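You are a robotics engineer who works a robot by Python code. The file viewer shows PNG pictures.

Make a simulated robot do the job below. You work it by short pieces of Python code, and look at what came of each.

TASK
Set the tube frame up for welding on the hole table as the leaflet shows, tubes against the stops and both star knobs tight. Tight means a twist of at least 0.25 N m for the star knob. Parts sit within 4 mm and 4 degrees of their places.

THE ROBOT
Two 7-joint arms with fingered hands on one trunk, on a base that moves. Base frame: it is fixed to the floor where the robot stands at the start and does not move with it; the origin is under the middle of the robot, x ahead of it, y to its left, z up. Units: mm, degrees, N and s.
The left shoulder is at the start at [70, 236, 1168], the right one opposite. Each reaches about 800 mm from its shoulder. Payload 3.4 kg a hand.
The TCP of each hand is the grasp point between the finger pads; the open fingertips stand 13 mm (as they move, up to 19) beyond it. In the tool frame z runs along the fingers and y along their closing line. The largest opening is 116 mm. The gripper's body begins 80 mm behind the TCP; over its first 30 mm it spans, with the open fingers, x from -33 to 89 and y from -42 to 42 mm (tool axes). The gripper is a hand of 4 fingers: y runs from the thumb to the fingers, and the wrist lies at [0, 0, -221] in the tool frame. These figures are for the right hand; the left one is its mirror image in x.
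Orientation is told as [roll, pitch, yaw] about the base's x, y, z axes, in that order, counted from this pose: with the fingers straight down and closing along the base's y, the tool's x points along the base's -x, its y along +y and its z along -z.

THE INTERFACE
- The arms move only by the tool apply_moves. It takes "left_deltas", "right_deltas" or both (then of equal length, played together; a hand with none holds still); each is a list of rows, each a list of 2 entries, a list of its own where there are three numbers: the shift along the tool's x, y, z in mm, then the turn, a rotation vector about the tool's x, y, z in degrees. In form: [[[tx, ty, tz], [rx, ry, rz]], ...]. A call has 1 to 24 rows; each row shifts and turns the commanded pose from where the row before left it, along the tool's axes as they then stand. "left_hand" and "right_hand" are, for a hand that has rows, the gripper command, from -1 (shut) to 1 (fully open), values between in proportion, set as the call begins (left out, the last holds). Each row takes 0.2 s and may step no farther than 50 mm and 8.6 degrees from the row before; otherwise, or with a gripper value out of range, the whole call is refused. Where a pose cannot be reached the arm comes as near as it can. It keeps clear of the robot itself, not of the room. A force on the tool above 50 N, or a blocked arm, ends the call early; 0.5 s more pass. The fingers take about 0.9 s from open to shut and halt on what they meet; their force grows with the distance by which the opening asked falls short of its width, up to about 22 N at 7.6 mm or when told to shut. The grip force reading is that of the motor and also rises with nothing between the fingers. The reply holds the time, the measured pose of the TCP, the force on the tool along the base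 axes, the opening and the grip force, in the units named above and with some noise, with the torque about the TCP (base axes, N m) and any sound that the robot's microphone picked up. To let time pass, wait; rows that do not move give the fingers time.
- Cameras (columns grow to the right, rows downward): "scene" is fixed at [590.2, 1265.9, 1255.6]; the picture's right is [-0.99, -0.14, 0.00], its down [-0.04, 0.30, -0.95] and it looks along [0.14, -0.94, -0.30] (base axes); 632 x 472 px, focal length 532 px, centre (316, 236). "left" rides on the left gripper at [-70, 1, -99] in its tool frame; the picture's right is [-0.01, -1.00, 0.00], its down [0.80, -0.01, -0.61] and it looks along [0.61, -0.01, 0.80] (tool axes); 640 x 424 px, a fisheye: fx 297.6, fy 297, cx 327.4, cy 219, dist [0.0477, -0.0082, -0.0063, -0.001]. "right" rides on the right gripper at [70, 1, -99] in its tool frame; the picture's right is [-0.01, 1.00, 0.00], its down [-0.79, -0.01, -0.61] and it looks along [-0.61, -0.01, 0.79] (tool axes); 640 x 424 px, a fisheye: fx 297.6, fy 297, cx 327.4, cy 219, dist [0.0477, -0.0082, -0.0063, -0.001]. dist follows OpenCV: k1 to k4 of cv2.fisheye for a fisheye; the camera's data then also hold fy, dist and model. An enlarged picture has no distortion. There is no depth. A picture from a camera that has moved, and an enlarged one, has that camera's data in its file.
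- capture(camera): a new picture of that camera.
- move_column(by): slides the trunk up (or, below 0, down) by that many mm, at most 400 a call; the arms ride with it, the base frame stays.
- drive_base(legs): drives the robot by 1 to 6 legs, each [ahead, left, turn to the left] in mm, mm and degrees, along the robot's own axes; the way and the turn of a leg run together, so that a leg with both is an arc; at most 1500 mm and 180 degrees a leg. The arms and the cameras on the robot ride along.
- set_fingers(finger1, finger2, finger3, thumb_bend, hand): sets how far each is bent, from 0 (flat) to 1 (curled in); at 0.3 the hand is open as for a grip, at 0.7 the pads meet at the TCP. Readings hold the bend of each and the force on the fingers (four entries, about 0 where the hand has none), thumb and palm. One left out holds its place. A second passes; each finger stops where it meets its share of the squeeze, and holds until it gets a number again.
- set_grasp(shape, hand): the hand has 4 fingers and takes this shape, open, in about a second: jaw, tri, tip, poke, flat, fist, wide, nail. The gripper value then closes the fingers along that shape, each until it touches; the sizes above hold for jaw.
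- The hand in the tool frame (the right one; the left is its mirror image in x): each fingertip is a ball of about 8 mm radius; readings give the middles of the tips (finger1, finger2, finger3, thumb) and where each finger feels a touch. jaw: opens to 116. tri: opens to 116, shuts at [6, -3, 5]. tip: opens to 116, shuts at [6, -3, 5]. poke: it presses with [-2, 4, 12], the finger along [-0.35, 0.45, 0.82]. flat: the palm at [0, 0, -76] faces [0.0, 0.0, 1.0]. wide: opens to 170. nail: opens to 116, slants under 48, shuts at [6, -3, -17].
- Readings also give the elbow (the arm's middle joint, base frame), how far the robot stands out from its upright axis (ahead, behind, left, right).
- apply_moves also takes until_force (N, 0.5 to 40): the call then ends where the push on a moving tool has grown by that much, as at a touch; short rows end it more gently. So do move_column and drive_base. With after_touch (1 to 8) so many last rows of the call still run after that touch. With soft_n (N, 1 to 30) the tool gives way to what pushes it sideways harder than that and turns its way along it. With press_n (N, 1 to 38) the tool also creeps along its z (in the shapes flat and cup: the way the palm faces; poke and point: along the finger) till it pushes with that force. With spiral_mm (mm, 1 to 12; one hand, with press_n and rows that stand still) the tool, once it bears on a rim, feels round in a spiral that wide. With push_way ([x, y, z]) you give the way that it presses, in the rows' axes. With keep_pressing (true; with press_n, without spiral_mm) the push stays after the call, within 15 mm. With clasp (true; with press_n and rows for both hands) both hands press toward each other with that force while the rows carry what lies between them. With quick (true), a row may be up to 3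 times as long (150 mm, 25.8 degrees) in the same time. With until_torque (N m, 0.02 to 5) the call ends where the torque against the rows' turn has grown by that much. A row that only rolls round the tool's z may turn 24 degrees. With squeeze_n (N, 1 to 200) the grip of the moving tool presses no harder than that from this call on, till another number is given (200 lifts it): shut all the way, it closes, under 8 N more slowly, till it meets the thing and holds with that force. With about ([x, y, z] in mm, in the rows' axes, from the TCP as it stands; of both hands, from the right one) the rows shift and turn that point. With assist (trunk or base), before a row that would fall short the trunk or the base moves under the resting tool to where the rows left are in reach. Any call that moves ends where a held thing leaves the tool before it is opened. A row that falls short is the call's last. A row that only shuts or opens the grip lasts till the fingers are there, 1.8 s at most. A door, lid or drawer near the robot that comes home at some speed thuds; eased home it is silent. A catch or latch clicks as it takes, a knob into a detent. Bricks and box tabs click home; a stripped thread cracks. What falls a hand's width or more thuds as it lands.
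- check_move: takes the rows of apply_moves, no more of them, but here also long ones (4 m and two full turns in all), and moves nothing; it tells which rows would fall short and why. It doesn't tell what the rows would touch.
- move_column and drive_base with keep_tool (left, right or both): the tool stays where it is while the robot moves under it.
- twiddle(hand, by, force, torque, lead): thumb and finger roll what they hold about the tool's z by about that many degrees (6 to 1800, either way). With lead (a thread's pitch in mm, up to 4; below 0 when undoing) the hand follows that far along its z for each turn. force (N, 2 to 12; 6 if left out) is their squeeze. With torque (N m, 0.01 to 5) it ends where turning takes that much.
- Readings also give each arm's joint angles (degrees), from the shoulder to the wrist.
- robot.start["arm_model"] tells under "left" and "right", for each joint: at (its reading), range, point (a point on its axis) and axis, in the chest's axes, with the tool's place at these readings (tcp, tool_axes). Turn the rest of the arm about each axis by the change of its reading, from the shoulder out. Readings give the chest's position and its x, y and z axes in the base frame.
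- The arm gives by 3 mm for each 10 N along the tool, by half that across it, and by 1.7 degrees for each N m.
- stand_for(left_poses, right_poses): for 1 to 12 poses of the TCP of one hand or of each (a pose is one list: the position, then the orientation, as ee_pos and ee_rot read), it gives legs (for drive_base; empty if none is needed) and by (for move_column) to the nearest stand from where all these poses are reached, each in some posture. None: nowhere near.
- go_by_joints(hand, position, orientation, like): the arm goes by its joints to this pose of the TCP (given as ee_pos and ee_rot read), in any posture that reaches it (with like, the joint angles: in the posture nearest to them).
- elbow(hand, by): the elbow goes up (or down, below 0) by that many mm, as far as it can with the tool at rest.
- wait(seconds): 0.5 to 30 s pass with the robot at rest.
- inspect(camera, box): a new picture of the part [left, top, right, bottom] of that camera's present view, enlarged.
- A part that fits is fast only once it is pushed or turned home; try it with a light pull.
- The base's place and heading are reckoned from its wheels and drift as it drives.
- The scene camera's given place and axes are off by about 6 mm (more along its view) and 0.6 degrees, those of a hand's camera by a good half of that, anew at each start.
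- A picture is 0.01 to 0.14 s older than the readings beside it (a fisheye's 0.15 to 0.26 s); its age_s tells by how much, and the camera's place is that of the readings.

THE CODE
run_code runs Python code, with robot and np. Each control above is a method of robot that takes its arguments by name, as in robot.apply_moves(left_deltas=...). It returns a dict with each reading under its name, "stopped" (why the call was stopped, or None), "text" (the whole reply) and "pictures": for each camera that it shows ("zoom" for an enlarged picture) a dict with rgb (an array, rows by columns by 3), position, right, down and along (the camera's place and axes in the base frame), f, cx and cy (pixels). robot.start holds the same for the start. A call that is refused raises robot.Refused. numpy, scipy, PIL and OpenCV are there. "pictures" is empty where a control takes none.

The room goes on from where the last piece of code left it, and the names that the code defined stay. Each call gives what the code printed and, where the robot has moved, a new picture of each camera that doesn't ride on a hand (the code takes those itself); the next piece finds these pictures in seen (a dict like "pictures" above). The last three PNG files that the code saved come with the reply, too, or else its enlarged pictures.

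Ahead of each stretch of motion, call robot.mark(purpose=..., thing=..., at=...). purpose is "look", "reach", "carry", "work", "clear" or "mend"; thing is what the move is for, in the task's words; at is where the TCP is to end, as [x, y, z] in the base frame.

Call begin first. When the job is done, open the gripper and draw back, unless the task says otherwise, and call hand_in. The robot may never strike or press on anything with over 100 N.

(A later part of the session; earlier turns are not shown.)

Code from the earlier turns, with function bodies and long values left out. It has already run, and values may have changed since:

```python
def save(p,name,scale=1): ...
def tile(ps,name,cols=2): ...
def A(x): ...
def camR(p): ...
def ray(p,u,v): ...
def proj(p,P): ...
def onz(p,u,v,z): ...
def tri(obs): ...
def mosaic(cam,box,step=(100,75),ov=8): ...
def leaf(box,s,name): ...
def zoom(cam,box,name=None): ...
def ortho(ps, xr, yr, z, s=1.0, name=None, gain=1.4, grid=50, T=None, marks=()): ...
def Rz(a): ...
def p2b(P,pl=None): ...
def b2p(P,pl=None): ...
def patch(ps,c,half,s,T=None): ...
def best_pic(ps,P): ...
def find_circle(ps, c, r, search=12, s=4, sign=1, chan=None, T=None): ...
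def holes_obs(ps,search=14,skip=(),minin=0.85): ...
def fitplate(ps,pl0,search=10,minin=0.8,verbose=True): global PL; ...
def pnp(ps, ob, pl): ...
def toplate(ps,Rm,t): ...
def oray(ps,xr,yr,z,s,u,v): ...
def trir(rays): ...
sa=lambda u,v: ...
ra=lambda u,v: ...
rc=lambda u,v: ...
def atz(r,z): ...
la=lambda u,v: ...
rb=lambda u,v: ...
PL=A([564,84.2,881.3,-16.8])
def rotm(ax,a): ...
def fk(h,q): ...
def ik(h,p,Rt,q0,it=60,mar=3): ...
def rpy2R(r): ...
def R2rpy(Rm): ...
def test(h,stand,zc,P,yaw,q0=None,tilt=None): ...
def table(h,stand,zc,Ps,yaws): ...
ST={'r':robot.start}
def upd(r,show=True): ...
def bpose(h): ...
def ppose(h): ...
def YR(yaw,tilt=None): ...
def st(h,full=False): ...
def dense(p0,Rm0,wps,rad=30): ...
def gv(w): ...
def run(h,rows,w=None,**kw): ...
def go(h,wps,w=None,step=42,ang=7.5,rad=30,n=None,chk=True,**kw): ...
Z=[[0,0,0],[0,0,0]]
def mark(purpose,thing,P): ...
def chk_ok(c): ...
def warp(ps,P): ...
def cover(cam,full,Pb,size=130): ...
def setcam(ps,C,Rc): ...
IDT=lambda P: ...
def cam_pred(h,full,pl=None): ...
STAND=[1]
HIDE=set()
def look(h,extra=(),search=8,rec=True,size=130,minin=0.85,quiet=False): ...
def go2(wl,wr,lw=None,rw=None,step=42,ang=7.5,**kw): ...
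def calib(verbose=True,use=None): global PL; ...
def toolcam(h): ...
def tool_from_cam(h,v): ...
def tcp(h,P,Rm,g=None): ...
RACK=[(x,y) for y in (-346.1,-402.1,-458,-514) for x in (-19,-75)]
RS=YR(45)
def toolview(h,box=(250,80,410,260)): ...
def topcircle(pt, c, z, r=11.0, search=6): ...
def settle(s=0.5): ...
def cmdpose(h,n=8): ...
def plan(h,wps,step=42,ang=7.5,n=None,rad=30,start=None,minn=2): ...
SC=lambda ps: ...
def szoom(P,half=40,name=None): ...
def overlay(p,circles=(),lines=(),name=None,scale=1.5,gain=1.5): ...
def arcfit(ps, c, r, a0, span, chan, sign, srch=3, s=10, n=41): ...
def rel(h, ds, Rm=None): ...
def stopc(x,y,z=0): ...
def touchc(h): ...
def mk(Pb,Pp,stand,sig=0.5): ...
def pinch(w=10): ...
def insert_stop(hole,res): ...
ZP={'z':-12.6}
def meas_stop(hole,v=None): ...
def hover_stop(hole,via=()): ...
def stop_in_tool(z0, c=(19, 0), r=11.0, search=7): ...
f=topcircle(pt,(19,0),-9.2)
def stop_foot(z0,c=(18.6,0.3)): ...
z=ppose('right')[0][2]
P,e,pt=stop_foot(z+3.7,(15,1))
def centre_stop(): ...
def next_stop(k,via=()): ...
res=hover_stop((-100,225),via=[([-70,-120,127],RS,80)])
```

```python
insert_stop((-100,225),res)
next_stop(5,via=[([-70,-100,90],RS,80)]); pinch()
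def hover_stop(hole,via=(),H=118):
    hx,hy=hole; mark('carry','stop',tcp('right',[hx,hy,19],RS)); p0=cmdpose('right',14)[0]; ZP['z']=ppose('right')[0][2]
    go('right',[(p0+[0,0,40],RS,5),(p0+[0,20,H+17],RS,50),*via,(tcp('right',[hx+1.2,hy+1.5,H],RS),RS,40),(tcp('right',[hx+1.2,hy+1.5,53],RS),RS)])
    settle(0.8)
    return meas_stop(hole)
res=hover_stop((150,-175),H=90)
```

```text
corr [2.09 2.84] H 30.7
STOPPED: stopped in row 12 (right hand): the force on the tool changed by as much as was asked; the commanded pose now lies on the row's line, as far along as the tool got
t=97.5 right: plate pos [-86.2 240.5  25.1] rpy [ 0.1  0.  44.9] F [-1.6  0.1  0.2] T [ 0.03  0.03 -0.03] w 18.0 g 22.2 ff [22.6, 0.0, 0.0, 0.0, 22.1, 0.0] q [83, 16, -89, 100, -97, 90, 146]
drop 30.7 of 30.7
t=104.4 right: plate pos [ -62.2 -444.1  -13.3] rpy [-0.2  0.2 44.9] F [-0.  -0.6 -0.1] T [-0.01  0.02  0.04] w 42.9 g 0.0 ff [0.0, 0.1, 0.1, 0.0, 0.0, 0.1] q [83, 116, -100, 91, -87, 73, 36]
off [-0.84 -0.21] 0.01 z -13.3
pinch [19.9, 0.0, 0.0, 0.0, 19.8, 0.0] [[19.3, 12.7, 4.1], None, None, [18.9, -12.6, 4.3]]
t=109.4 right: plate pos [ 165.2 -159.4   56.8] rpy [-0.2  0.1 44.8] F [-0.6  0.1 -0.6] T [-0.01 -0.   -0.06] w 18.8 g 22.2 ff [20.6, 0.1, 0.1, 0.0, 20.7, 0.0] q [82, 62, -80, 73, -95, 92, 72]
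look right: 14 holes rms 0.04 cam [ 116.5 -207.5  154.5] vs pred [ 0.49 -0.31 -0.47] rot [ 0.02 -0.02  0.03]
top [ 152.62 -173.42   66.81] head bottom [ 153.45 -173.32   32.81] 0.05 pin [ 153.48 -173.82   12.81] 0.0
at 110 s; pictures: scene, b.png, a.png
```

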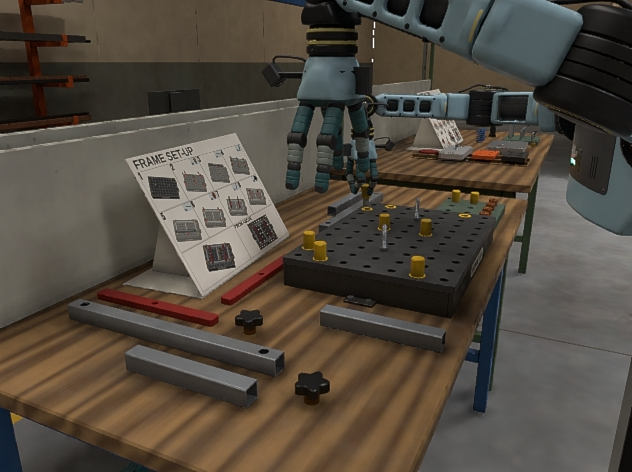

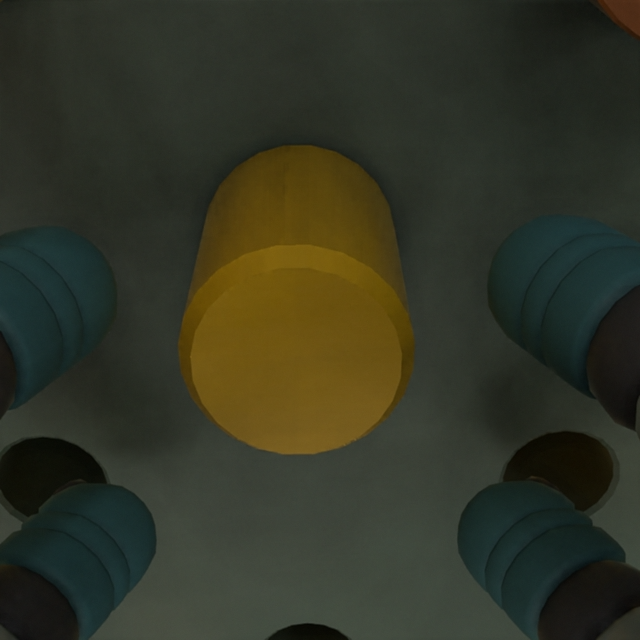

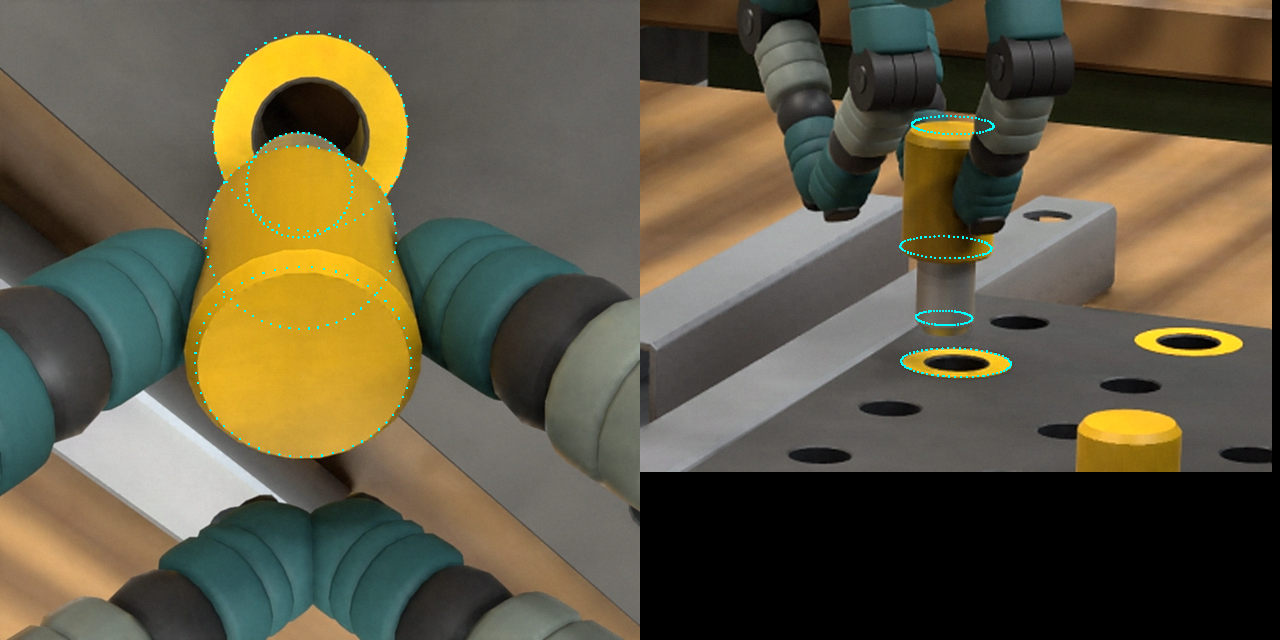

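```python
insert_stop((150,-175),res)
next_stop(6); pinch()
def hover_stop(hole,via=(),H=118):
    hx,hy=hole; mark('carry','stop',tcp('right',[hx,hy,19],RS)); p0=cmdpose('right',14)[0]; ZP['z']=ppose('right')[0][2]
    go('right',[(p0+[0,0,40],RS,5),(p0+[0,20,H+17],RS,50),*via,(tcp('right',[hx,hy,H],RS),RS,30),(tcp('right',[hx,hy,53],RS),RS)])
    settle(0.8)
    return meas_stop(hole)
res=hover_stop((100,-225),H=85)
```

```text
corr [-2.77 -1.13] H 32.8
STOPPED: stopped in row 12 (right hand): the force on the tool changed by as much as was asked; the commanded pose now lies on the row's line, as far along as the tool got
t=113.3 right: plate pos [ 163.3 -161.1   25.5] rpy [ 0.1  0.1 44.8] F [-0.8  1.9  0. ] T [ 0.04  0.07 -0.04] w 18.8 g 21.9 ff [21.8, 0.1, 0.0, 0.0, 20.8, 0.0] q [78, 62, -80, 73, -95, 88, 72]
drop 30.9 of 32.8
t=118.1 right: plate pos [  -5.3 -500.8  -14.4] rpy [ 0.   0.1 44.8] F [-0.6 -0.3  0.4] T [-0.02 -0.03 -0.03] w 41.8 g 0.1 ff [0.1, 0.0, 0.0, 0.0, 0.1, 0.0] q [71, 99, -92, 62, -78, 74, 22]
off [-0.72  0.62] 0.01 z -14.9
pinch [20.2, 0.0, 0.0, 0.0, 20.2, 0.0] [[18.8, 14.1, 4.7], None, None, [19.2, -10.3, 4.5]]
t=123.1 right: plate pos [ 115.7 -212.1   58. ] rpy [ 0.3 -0.1 44.8] F [ 0.4  1.3 -1.3] T [ 0.01 -0.03  0.02] w 16.4 g 19.7 ff [19.4, 0.0, 0.0, 0.1, 19.4, 0.0] q [77, 77, -76, 86, -93, 91, 71]
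look right: 17 holes rms 0.04 cam [  66.  -261.   156.7] vs pred [ 0.25 -0.08 -1.1 ] rot [ 0.06  0.04 -0.02]
top [ 101.81 -226.12   69.35] head bottom [ 102.03 -224.98   35.35] 0.05 pin [ 102.01 -225.55   15.35] 0.02
at 124 s; pictures: scene, b.png, a.png
```

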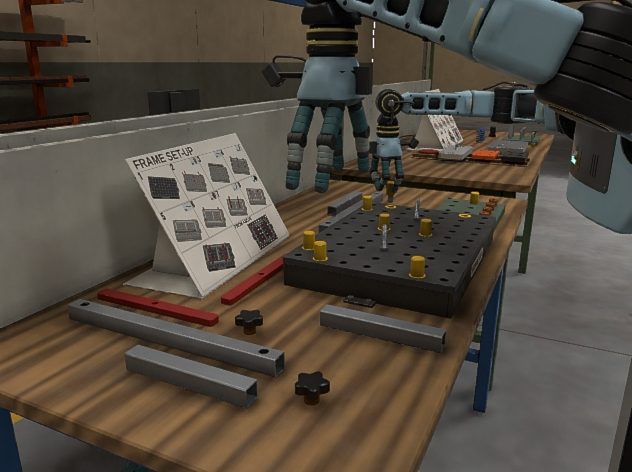

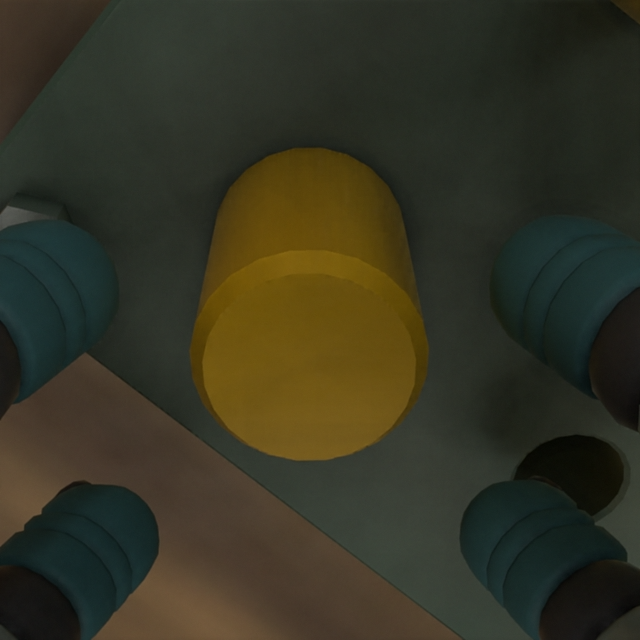

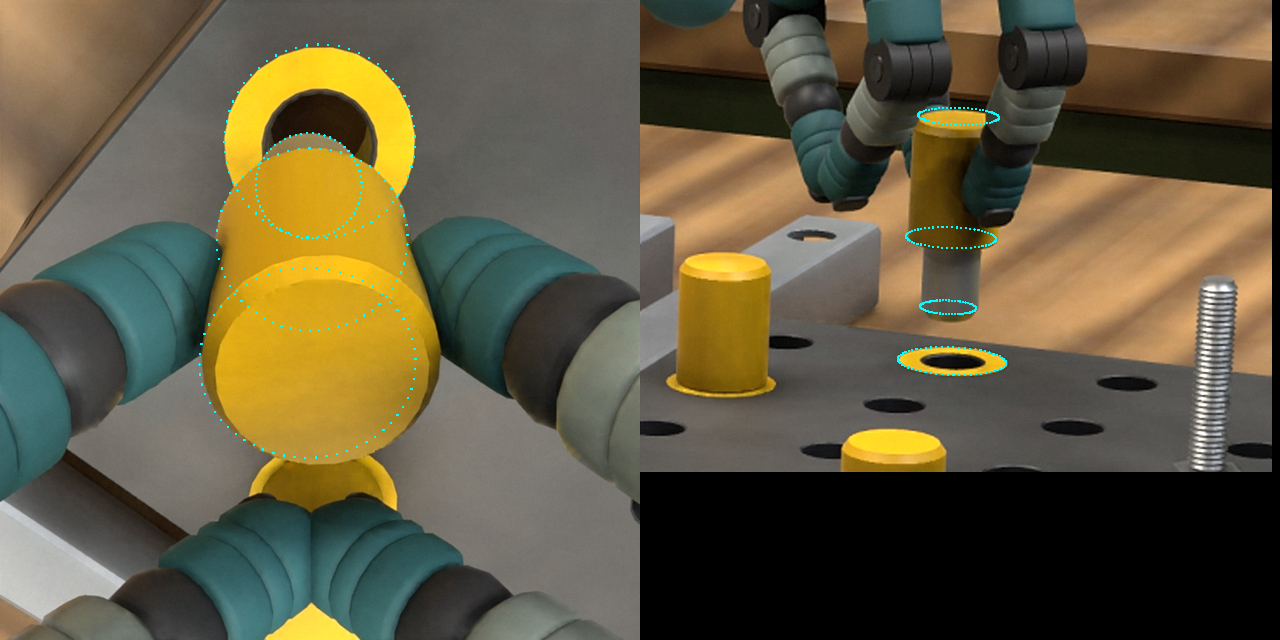

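```python
def insert_stop(hole,res):
    top,hb,pn=res; est=(hb[:2]+pn[:2])/2+[-0.6,-0.2]; d=A(hole)-est; H=hb[2]; print('corr',d.round(2),'H',round(H,1))
    assert np.linalg.norm(d)<6 and 26<H<42
    z0=ppose('right')[0][2]; mark('work','stop into its hole',ppose('right')[0]-[0,0,H])
    rest=H-24-4
    r=run('right',rel('right',[[*d,-max(rest,1)*0.7],[0,0,-max(rest,1)*0.3-2],[0,0,-3],[0,0,-3],[0,0,-4]]+[[0,0,-4.5]]*3+[[0,0,-2]]*2+[[0,0,-1]]*2),until_force=5); st('right')
    drop=z0-ppose('right')[0][2]; print('drop',round(drop,1),'of',round(H,1)); HIDE.add(tuple(hole))
    assert drop>H-3.0
insert_stop((100,-225),res)
next_stop(7); pinch()
res=hover_stop((-100,-225),H=85)
```

```text
corr [-1.42  0.46] H 35.4
STOPPED: stopped in row 12 (right hand): the force on the tool changed by as much as was asked; the commanded pose now lies on the row's line, as far along as the tool got
t=126.9 right: plate pos [ 113.6 -212.    23.5] rpy [ 0.3 -0.1 44.8] F [ 0.6 -0.5  0.1] T [-0.    0.01  0.01] w 16.4 g 19.3 ff [19.5, 0.0, 0.0, 0.0, 20.1, 0.1] q [73, 77, -78, 86, -93, 86, 71]
drop 34.5 of 35.4
t=131.4 right: plate pos [ -61.4 -499.8  -12.5] rpy [ 0.1  0.  44.9] F [-0.  -0.2  0. ] T [-0.03 -0.01  0.01] w 42.6 g 0.1 ff [0.1, 0.1, 0.1, 0.0, 0.1, 0.1] q [75, 111, -98, 75, -79, 71, 24]
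off [-0.73 -0.52] 0.01 z -12.4
pinch [19.9, 0.0, 0.0, 0.0, 20.2, 0.0] [[19.2, 13.2, 4.2], None, None, [19.1, -11.0, 4.2]]
t=136.5 right: plate pos [ -86.2 -210.9   59.7] rpy [ 0.1  0.  44.8] F [-0.6  0.2 -1.8] T [ 0.03 -0.   -0.03] w 16.3 g 17.2 ff [17.6, 0.0, 0.0, 0.0, 17.6, 0.0] q [73, 116, -78, 136, -88, 82, 82]
look right: 12 holes rms 0.05 cam [-135.4 -259.4  157.5] vs pred [ 1.14 -0.23  0.03] rot [ 0.03  0.03 -0.01]
top [ -99.64 -224.89   68.76] head bottom [ -99.83 -224.21   34.76] 0.09 pin [ -99.92 -224.88   14.76] 0.0
at 137 s; pictures: scene, b.png, a.png
```

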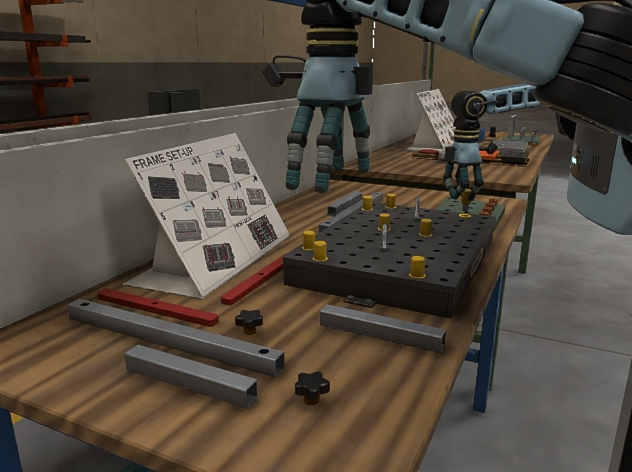

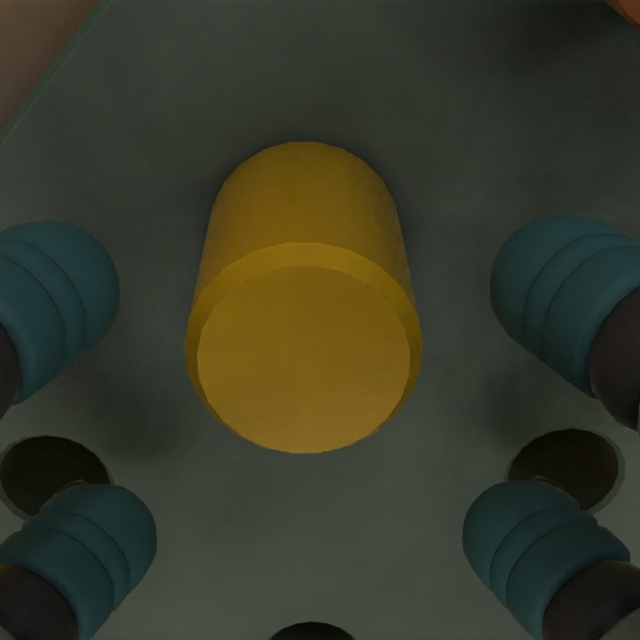

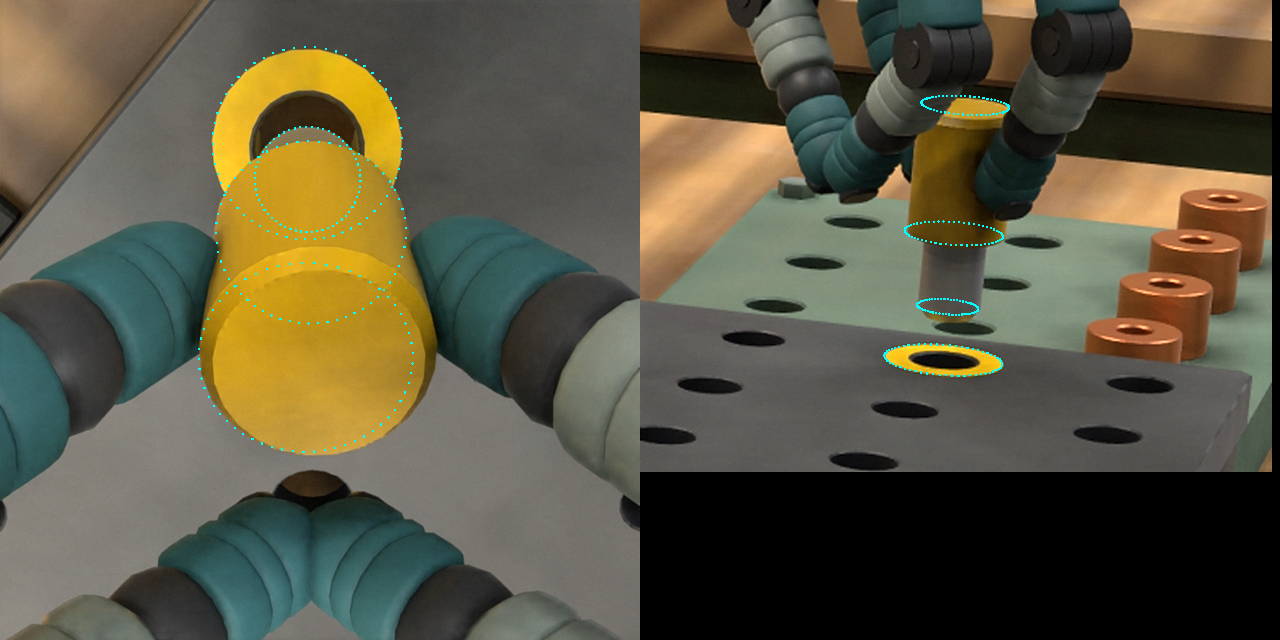

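```python
insert_stop((-100,-225),res)
mark('clear','stop',ppose('right')[0]+[0,0,60]); run('right',[Z],w=42)
calib()
c0=b2p([*ST['r']['robot x, y, heading'][:2],0]); hd=ST['r']['robot x, y, heading'][2]-PL[3]; print(c0,hd)
cB=c0+Rz(hd)@A([15,-250,0]); print(cB)
table('right',(cB[0],cB[1],hd),1168,[(234,-298,-45),(234,-298,90),(297,-380,-45),(297,-380,80),(122,0,18),(122,0,90),(0,-198,18),(0,-198,100)],(90,180))
table('left',(cB[0],cB[1],hd),1168,[(-78,363,-45),(-78,363,100),(0,3,18),(0,3,110),(0,198,18)],(0,))
```

```text
corr [ 0.47 -0.26] H 34.8
STOPPED: stopped in row 11 (right hand): the force on the tool changed by as much as was asked; the commanded pose now lies on the row's line, as far along as the tool got
t=140.1 right: plate pos [ -85.5 -211.2   24.8] rpy [ 0.1  0.  44.9] F [-0.3 -1.5  0.3] T [ 0.01 -0.03  0.01] w 15.9 g 16.6 ff [17.1, 0.0, 0.0, 0.0, 17.6, 0.0] q [69, 115, -83, 135, -92, 76, 82]
drop 34.9 of 34.8
PL [565.54  82.91 882.17 -16.61] HE L [ 0.03  0.12 -0.01  1.72 -2.17 -2.51] R [ 0.11 -0.15  0.2   0.26  0.98  1.57]
   right [ 14. -60. 122.] [-0.56  0.06 -0.14] [ 0.02  0.05 -0.08]
   right [-88. -59. 155.] [-0.04 -0.6  -0.22] [ 0.07  0.03 -0.01]
   right [ 63. 189. 159.] [0.68 0.76 0.66] [-0.12 -0.01  0.02]
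   right [114. 139. 155.] [-0.32 -0.6  -0.18] [0.09 0.02 0.  ]
   right [-137.  188.  153.] [ 0.09 -1.31  0.38] [ 0.03 -0.04 -0.01]
   right [ 116. -207.  155.] [-0.03 -0.12 -0.35] [-0.01 -0.03  0.03]
   right [  66. -261.  157.] [-0.35  0.19 -0.97] [ 0.03  0.03 -0.02]
   right [-135. -259.  158.] [0.54 0.32 0.16] [ 0.    0.02 -0.01]
[-465.53266854  112.21662573 -882.17233516] 16.60666428613622
[-379.70837058 -123.06871142 -882.17233516]
(234, -298, -45)  | y90 e0 [75, 52, -88, 75, -96, 78, 40] | y180 e0 [75, 52, -88, 75, -96, 79, -50]
(234, -298, 90)  | y90 e0 [88, 55, -83, 80, -92, 95, 41] | y180 e0 [87, 55, -82, 80, -92, 96, -49]
(297, -380, -45)  | y90 e0 [76, 45, -86, 45, -93, 79, 17] | y180 e0 [76, 45, -86, 45, -93, 79, -73]
(297, -380, 80)  | y90 e0 [89, 49, -85, 52, -93, 93, 19] | y180 e0 [89, 49, -84, 52, -94, 93, -71]
(122, 0, 18)  | y90 e0 [83, 14, -89, 74, -96, 87, 77] | y180 e0 [83, 14, -89, 74, -97, 88, -13]
(122, 0, 90)  | y90 e0 [89, 14, -85, 75, -92, 95, 77] | y180 e0 [88, 14, -84, 75, -93, 96, -13]
(0, -198, 18)  | y90 e0 [78, 61, -88, 134, -100, 88, 89] | y180 e0 [76, 61, -86, 134, -101, 89, -1]
(0, -198, 100)  | y90 e0 [86, 61, -79, 134, -86, 97, 90] | y180 e0 [83, 60, -75, 134, -87, 99, 0]
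(-78, 363, -45)  | y0 e0 [72, 76, -89, 104, -98, 75, -78]
(-78, 363, 100)  | y0 e0 [90, 79, -85, 108, -88, 96, -78]
(0, 3, 18)  | y0 e0 [84, 22, -92, 104, -97, 87, -24]
(0, 3, 110)  | y0 e0 [93, 21, -85, 104, -86, 95, -24]
(0, 198, 18)  | y0 e0 [80, 52, -87, 107, -97, 87, -51]
at 141 s; pictures: scene
```

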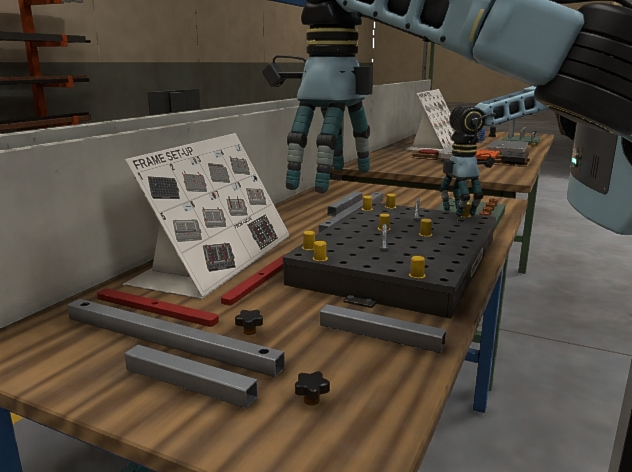

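```python
mark('reach','first long tube',[234,-298,-48])
p0=cmdpose('right')[0]
go('right',[(p0+[0,0,85],RS,40),([148,-63,105],YR(90))])
upd(robot.set_grasp(shape='jaw',hand='right'))
r=upd(robot.drive_base(legs=[[15,-250,0]])); settle(1.0); STAND[0]=2
vr=look('right',search=10); vl=look('left',search=10); calib()
st('right'); st('left')
save(vr['full'],'a.png',1.3); save(vl['full'],'b.png',1.3)
```

```text
t=144.0 right: plate pos [150.  -62.9 105.1] rpy [ 0.4  0.2 89.8] F [ 0.4 -0.3  0.9] T [ 0.05  0.03 -0.01] w 41.7 g 0.1 ff [0.0, 0.0, 0.1, 0.0, 0.1, 0.0] q [79, 53, -67, 79, -100, 103, 41]
look right: 12 holes rms 0.02 cam [ 233.1 -365.7  202.9] vs pred [ 1.17 -1.31  0.68] rot [ 0.01  0.04 -0.1 ]
look left: 46 holes rms 0.03 cam [ 97.4 303.7 350.8] vs pred [ 2.65 -4.02  2.35] rot [ 0.07 -0.02 -0.1 ]
PL [564.7   85.45 880.71 -16.53] HE L [ 0.04  0.08 -0.02  2.58 -2.41 -3.12] R [ 0.11 -0.15  0.21 -0.02  1.14  1.99]
   right [ 63. 189. 159.] [0.68 0.67 0.72] [-0.13 -0.01  0.02]
   right [114. 139. 155.] [-0.33 -0.71 -0.12] [0.08 0.02 0.  ]
   right [-137.  188.  153.] [ 0.09 -1.37  0.44] [ 0.03 -0.04 -0.01]
   right [ 116. -207.  155.] [-0.12 -0.22 -0.29] [-0.01 -0.04  0.03]
   right [  66. -261.  157.] [-0.44  0.09 -0.91] [ 0.02  0.03 -0.02]
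   right [-135. -259.  158.] [0.45 0.27 0.22] [-0.    0.02 -0.01]
   right [ 233. -366.  203.] [-0.12  0.84 -0.54] [ 0.01  0.04 -0.  ]
   left [ 97. 304. 351.] [ 0.12 -0.84  0.54] [ 0.04 -0.01 -0.  ]
t=148.2 right: plate pos [ 235.9 -298.   106.6] rpy [ 0.   0.1 89.9] F [0.5 0.4 0.8] T [-0.02  0.02 -0.01] w 115.8 g 0.0 ff [0.0, 0.0, 0.0, 0.1, 0.1, 0.0] q [79, 53, -67, 79, -100, 102, 41]
t=148.2 left: plate pos [ 23.5 304.3 250.9] rpy [0.2 0.1 0.1] F [-0.2 -0.2  0.5] T [-0.   -0.03  0.  ] w 115.9 g 0.1 ff [0.0, 0.0, 0.0, 0.0, 0.1, 0.1] q [115, 50, -93, 80, -77, 108, -74]
at 148 s; pictures: scene, a.png, b.png
```

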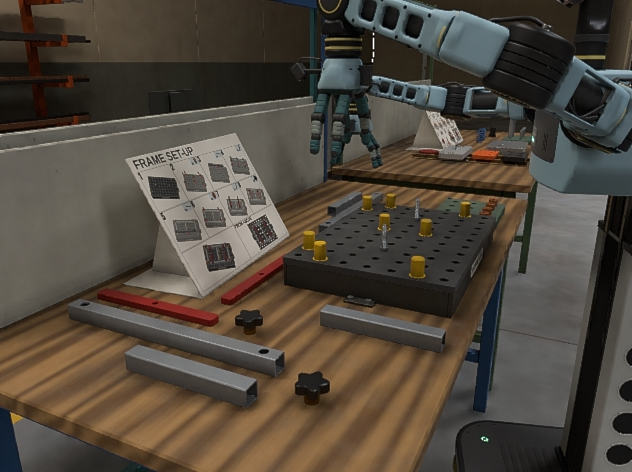

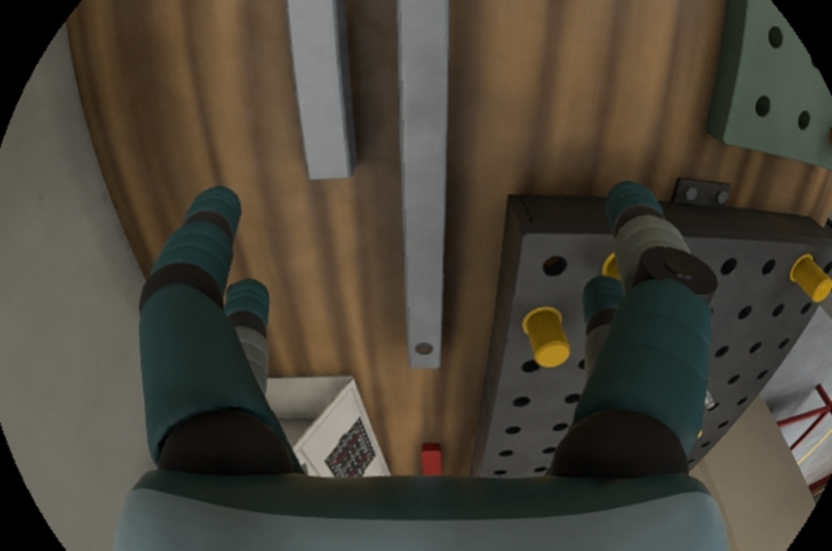

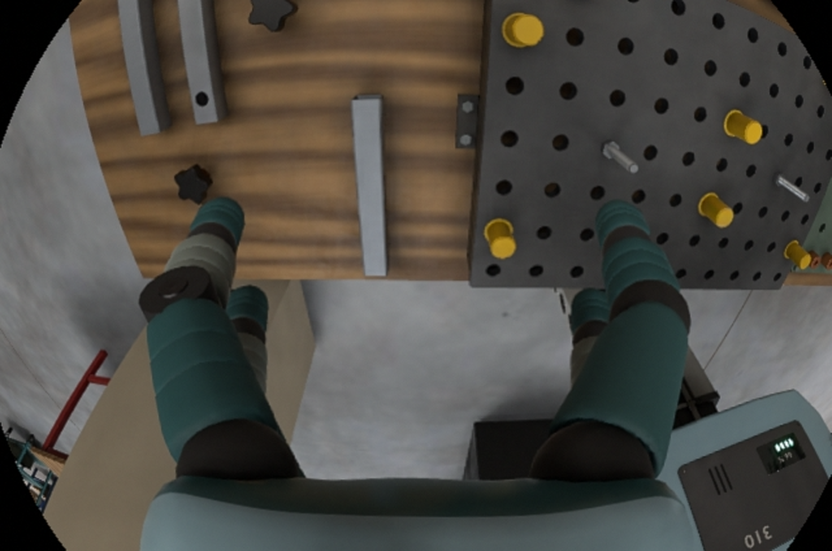

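```python
def wide(h,v,ex,size=110):
    full=robot.capture(camera=h)['pictures'][h]
    return setcam(cover(h,full,p2b(ex),size),v['C'],v['Rc'])
V2=wide('right',vr,[[x,y,-34] for x in range(180,340,25) for y in range(-520,-60,25)])
ortho(V2,(170,340),(-530,-60),-33.6,3,'a.png',gain=1.4,grid=20)
V3=wide('left',vl,[[x,y,-34] for x in range(-200,300,40) for y in range(200,700,40)])
ortho(V3,(-220,330),(200,680),-33.6,2.5,'b.png',gain=1.4,grid=20);
```

```text
at 148 s; pictures: a.png, b.png
```

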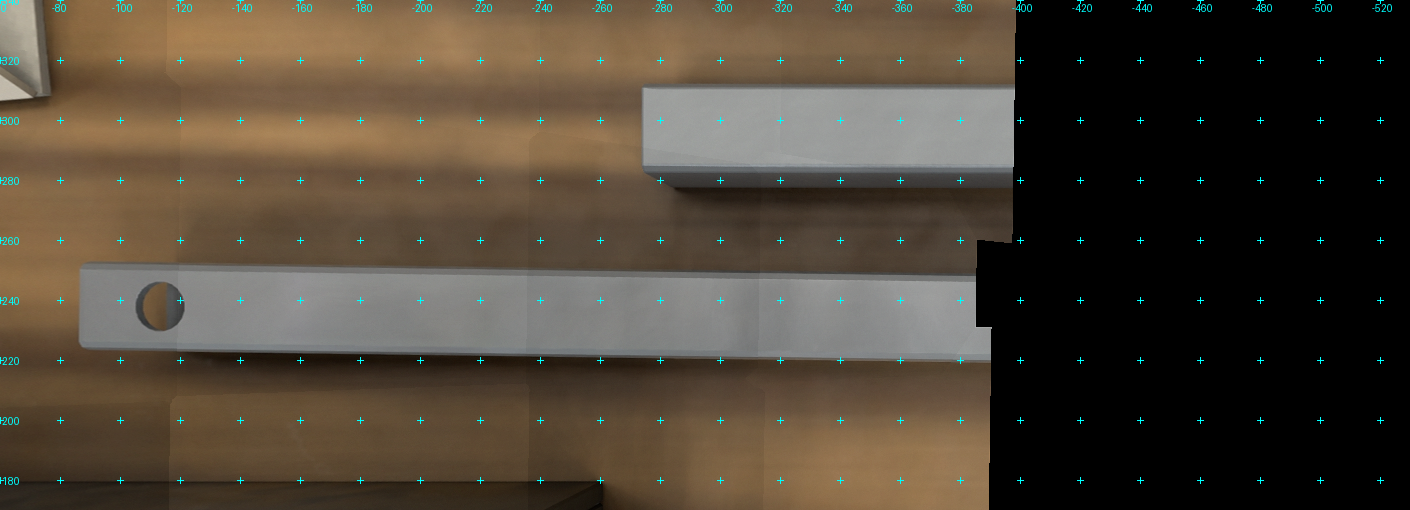

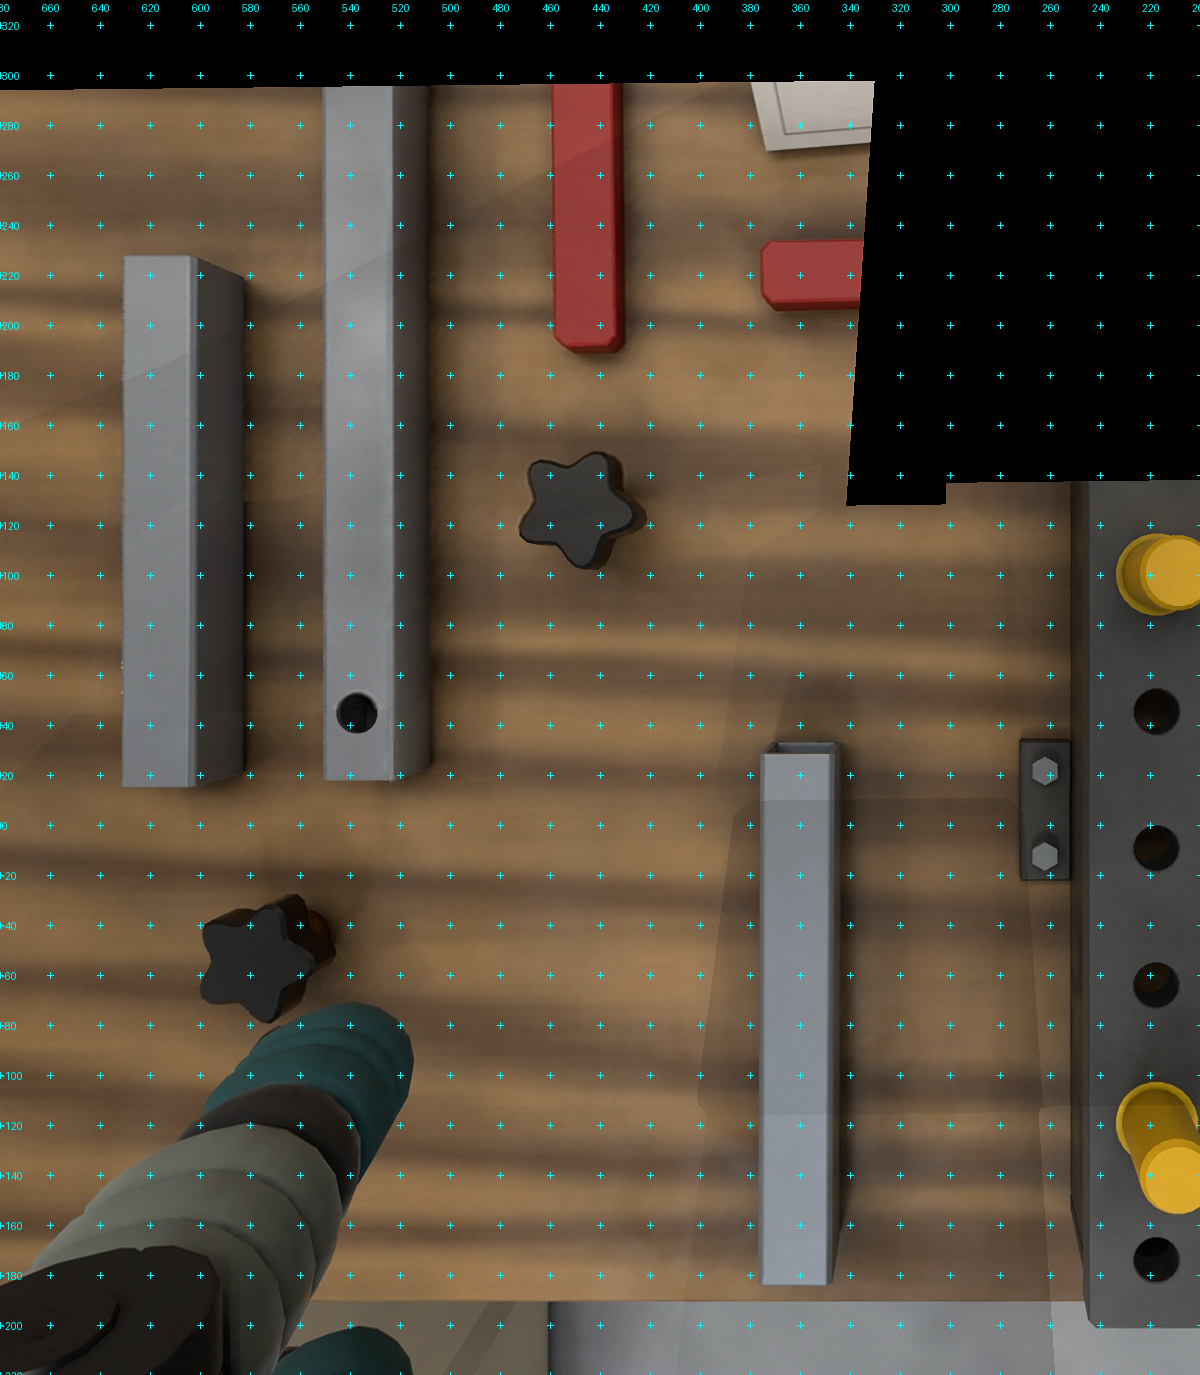

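```python
RL=YR(89.2)
mark('reach','first long tube',[235.3,-298.5,-43])
go('right',[([235,-298.5,-10],RL,5),([235,-298.5,-43],RL)],w=40,step=28)
settle(0.6); st('right',True)
def hview(h,box=None,rec=True,**k):
    v=look(h,rec=rec,**k); return v
v=look('right'); save(v['full'],'a.png',1.3)
V=wide('right',v,[[x,y,-34] for x in range(200,300,20) for y in range(-380,-60,20)],130)
p,Rm=tool_from_cam('right',v) if v['ok'] else ppose('right'); print(p)
ortho(V,(190,300),(-400,-70),-33.6,4,'b.png',gain=1.4,grid=20,marks=[(p[0],p[1])]);
```

```text
t=150.6 right: plate pos [ 235.  -297.7  -42.2] rpy [-0.1 -0.2 88.9] F [0.2 0.4 0. ] T [0.01 0.01 0.02] w 38.9 g 0.0 ff [0.1, 0.1, 0.1, 0.1, 0.0, 0.0] q [64, 51, -71, 75, -105, 84, 40]
t=151.2 right: plate pos [ 235.  -297.7  -42.1] rpy [-0.1 -0.2 88.9] F [-0.2  0.5 -0.2] T [-0.03  0.02 -0.04] w 38.8 g 0.1 ff [0.1, 0.1, 0.0, 0.0, 0.0, 0.0] q [64, 51, -71, 75, -105, 84, 40]
  tips [[18.7, 27.9, 5.1], [-18.8, 28.3, 4.9], [-19.1, -27.9, 5.1], [18.7, -28.1, 5.2]] bend [0.56, 0.56, 0.56, 0.57] chest [166.2, 75.0, 1173.1]
look: too few holes 0
[ 234.98941792 -297.70788832  -42.10993383]
at 151 s; pictures: scene, a.png, b.png
```

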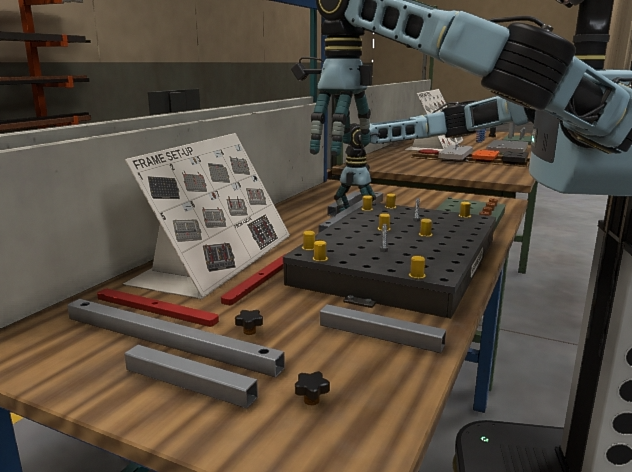

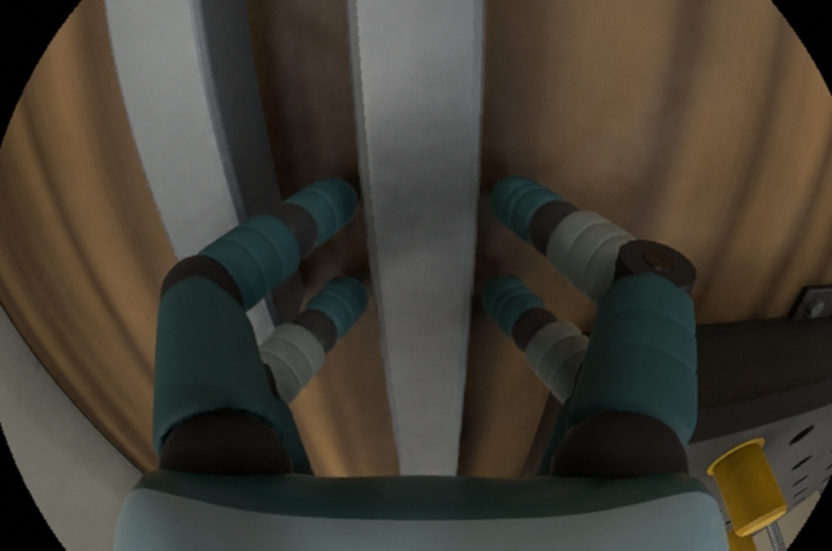

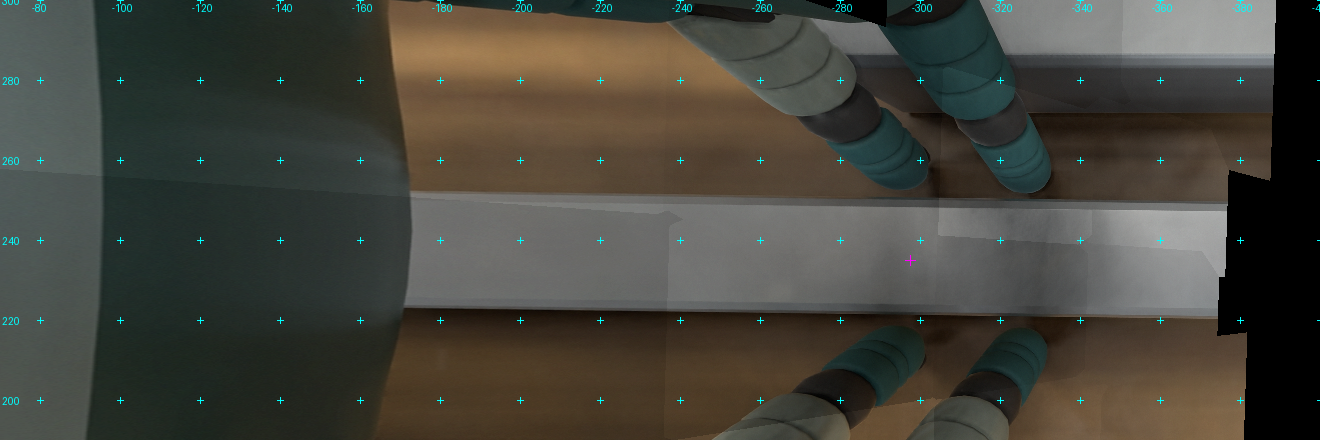

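```python
run('right',[Z],w=0); st('right',True); print(ST['r']['right_touch'])
mark('carry','first long tube',[121,0,21])
p0,Rc0=cmdpose('right')
go('right',[(p0+[0,0,50],Rc0,20),(p0+[-25,25,125],Rc0)],step=25)
settle(0.6); st('right',True); print(ST['r']['right_touch'])
szoom([200,-270,40],70,'a.png');
```

```text
t=152.5 right: plate pos [ 235.1 -297.4  -43.7] rpy [-0.1 -0.2 89. ] F [1.6 0.7 0.4] T [0.03 0.03 0.04] w 26.2 g 22.3 ff [20.1, 20.1, 20.3, 0.0, 22.1, 0.0] q [64, 51, -71, 75, -105, 84, 40]
  tips [[19.3, 19.8, 4.3], [-19.4, 20.1, 3.4], [-18.5, -20.6, 4.2], [18.6, -19.5, 4.4]] bend [0.62, 0.62, 0.62, 0.61] chest [167.1, 74.6, 1174.4]
[[18.8, 15.2, 3.2], [-18.3, 15.5, 4.0], [-18.7, -15.6, 4.0], [18.3, -14.5, 3.4]]
t=155.1 right: plate pos [ 212.1 -273.7   80.7] rpy [-0.2 -0.1 88.9] F [-0.5 -1.2 -8.2] T [ 0.01  0.01 -0.03] w 26.1 g 22.5 ff [20.7, 20.0, 19.8, 0.1, 20.9, 0.1] q [74, 54, -66, 88, -100, 100, 49]
t=155.7 right: plate pos [ 212.  -273.8   80.7] rpy [-0.2 -0.1 88.9] F [-0.3 -0.1 -9.5] T [-0.01 -0.01 -0.02] w 26.1 g 22.3 ff [20.7, 20.1, 19.7, 0.1, 20.9, 0.0] q [74, 54, -66, 88, -100, 100, 49]
  tips [[19.4, 19.7, 3.8], [-19.4, 20.1, 3.4], [-18.5, -20.6, 4.2], [18.6, -19.5, 4.4]] bend [0.62, 0.62, 0.62, 0.61] chest [167.6, 73.6, 1174.3]
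[[18.1, 15.2, 4.2], [-19.3, 14.6, 4.5], [-19.4, -15.4, 5.3], [18.9, -15.1, 4.3]]
at 156 s; pictures: scene, a.png
```

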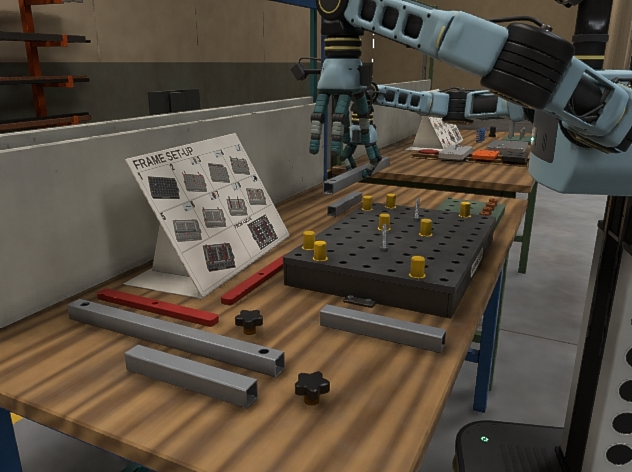

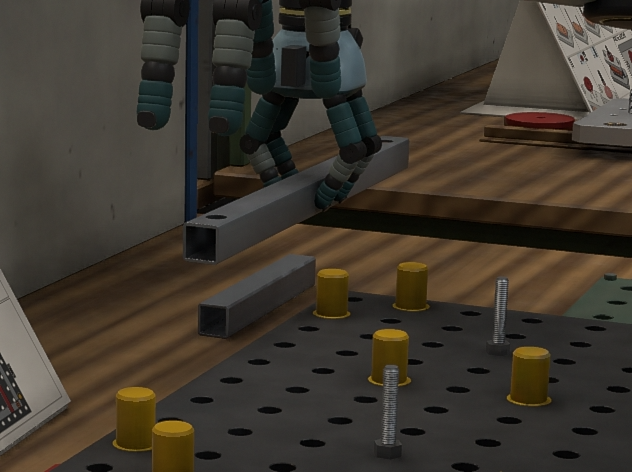

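```python
RL=YR(89.8)
go('right',[([135,-130,85],RL,60),([120.5,0.5,80],RL,15),([120.5,0.5,63],RL)],step=34)
settle(1.0); st('right')
vr=look('right'); vl=look('left')
V=wide('right',vr,[[x,y,70] for x in range(100,160,20) for y in range(-240,240,20)],130)
VL=wide('left',vl,[[x,y,70] for x in range(90,170,20) for y in range(-240,260,20)],100)
zt=tool_from_cam('right',vr)[0][2]+10.1; print('top z',zt,tool_from_cam('right',vr)[0])
a=ortho(V,(80,170),(-240,240),zt,3,gain=1.4,grid=20); b=ortho(VL,(80,170),(-240,240),zt,3,gain=1.4,grid=20)
tile([a,b],'a.png',1)
szoom([121,0,50],60,'b.png');
```

```text
t=159.1 right: plate pos [120.7   1.1  64.7] rpy [ 0.5 -0.1 89.4] F [ 0.3  1.  -8.7] T [-0.02 -0.02  0.01] w 26.1 g 21.5 ff [20.5, 19.5, 19.6, 0.0, 20.5, 0.1] q [78, 13, -73, 76, -105, 100, 77]
t=160.1 right: plate pos [120.8   1.   64.8] rpy [ 0.5 -0.1 89.4] F [-0.2  0.5 -8.8] T [ 0.03 -0.01 -0.02] w 26.1 g 21.5 ff [20.4, 19.5, 19.7, 0.0, 20.4, 0.0] q [78, 13, -73, 76, -105, 100, 77]
look right: 20 holes rms 0.02 cam [119.4 -68.1 161.6] vs pred [-0.45  0.3  -1.32] rot [-0.06  0.02  0.05]
look left: 39 holes rms 0.03 cam [ 97.6 305.2 350.2] vs pred [-0.11 -0.04 -0.35] rot [-0.02 -0.05 -0.02]
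top z 74.18678389760905 [120.31741571   0.42559505  64.0867839 ]
at 160 s; pictures: scene, a.png, b.png
```

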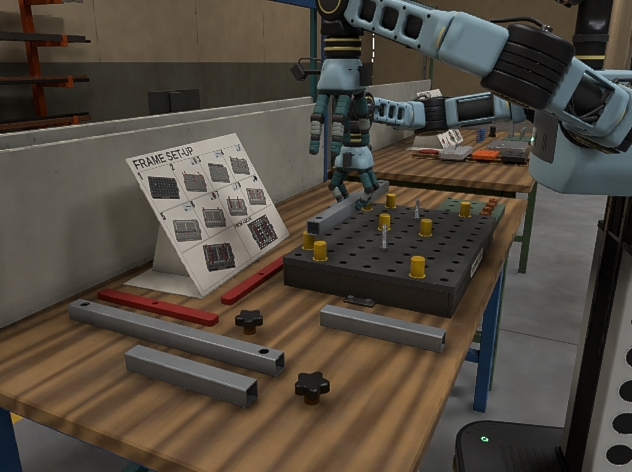

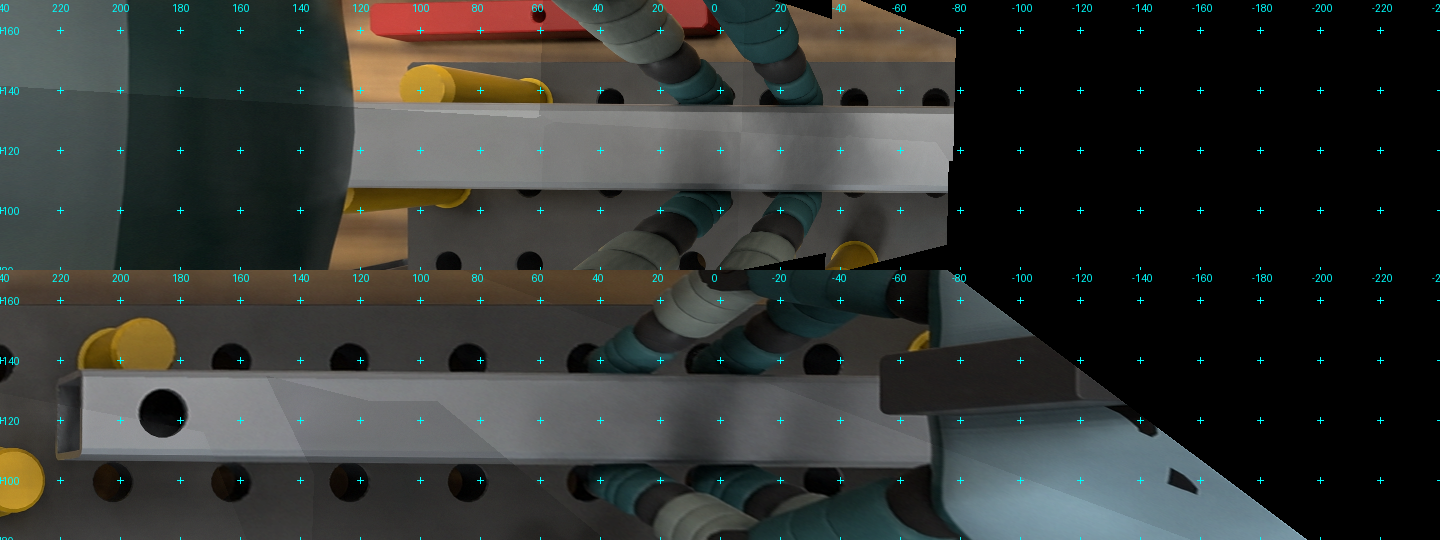

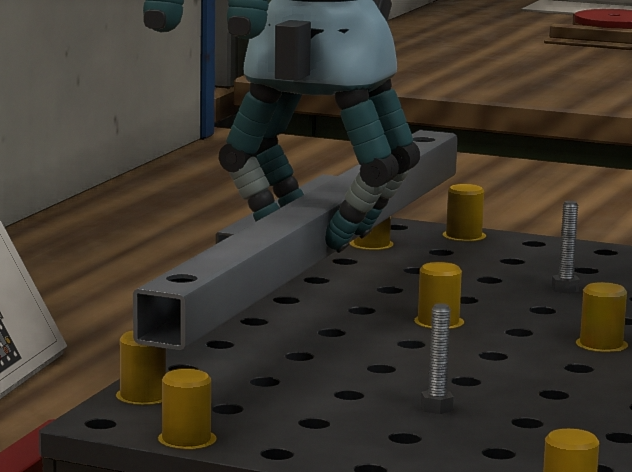

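```python
def circ_ray(ps,c,r=8.1,search=5,**k):
    f=find_circle(ps,c,r,search,T=IDT,**k); C=A(ps[0]['position']); d=f[0]-C
    return (C,d/np.linalg.norm(d)),f
s1=[szoom([122,186,76],20)]; s2=[szoom([119,-184,73],20)]
r1,f1=circ_ray(VL,[122.4,185.7,75]); r2,f2=circ_ray(s1,[122.4,186,76],search=8); print(f1,f2,trir([r1,r2]))
a=ortho(s1,(95,150),(150,230),76,6,gain=2,grid=10); b=ortho(s2,(95,150),(-230,-150),73,6,gain=2,grid=10); tile([a,b],'a.png')
print(R2rpy(tool_from_cam('right',vr)[1]),R2rpy(cmdpose('right',14)[1]))
```

```text
(array([122.39962423, 186.31416138,  75.        ]), np.float64(8.165670153714181), np.float64(0.8611111111111112)) (array([118.14027232, 193.52355244,  76.        ]), np.float64(7.867058048005671), np.float64(0.16666666666666666)) (array([122.3, 185.5,  73.3]), [0.29, 0.29])
[ 4.87117840e-01 -6.81453140e-02  8.94150219e+01] [ 0.23768904 -0.21143288 89.80892616]
at 160 s; pictures: scene, a.png
```

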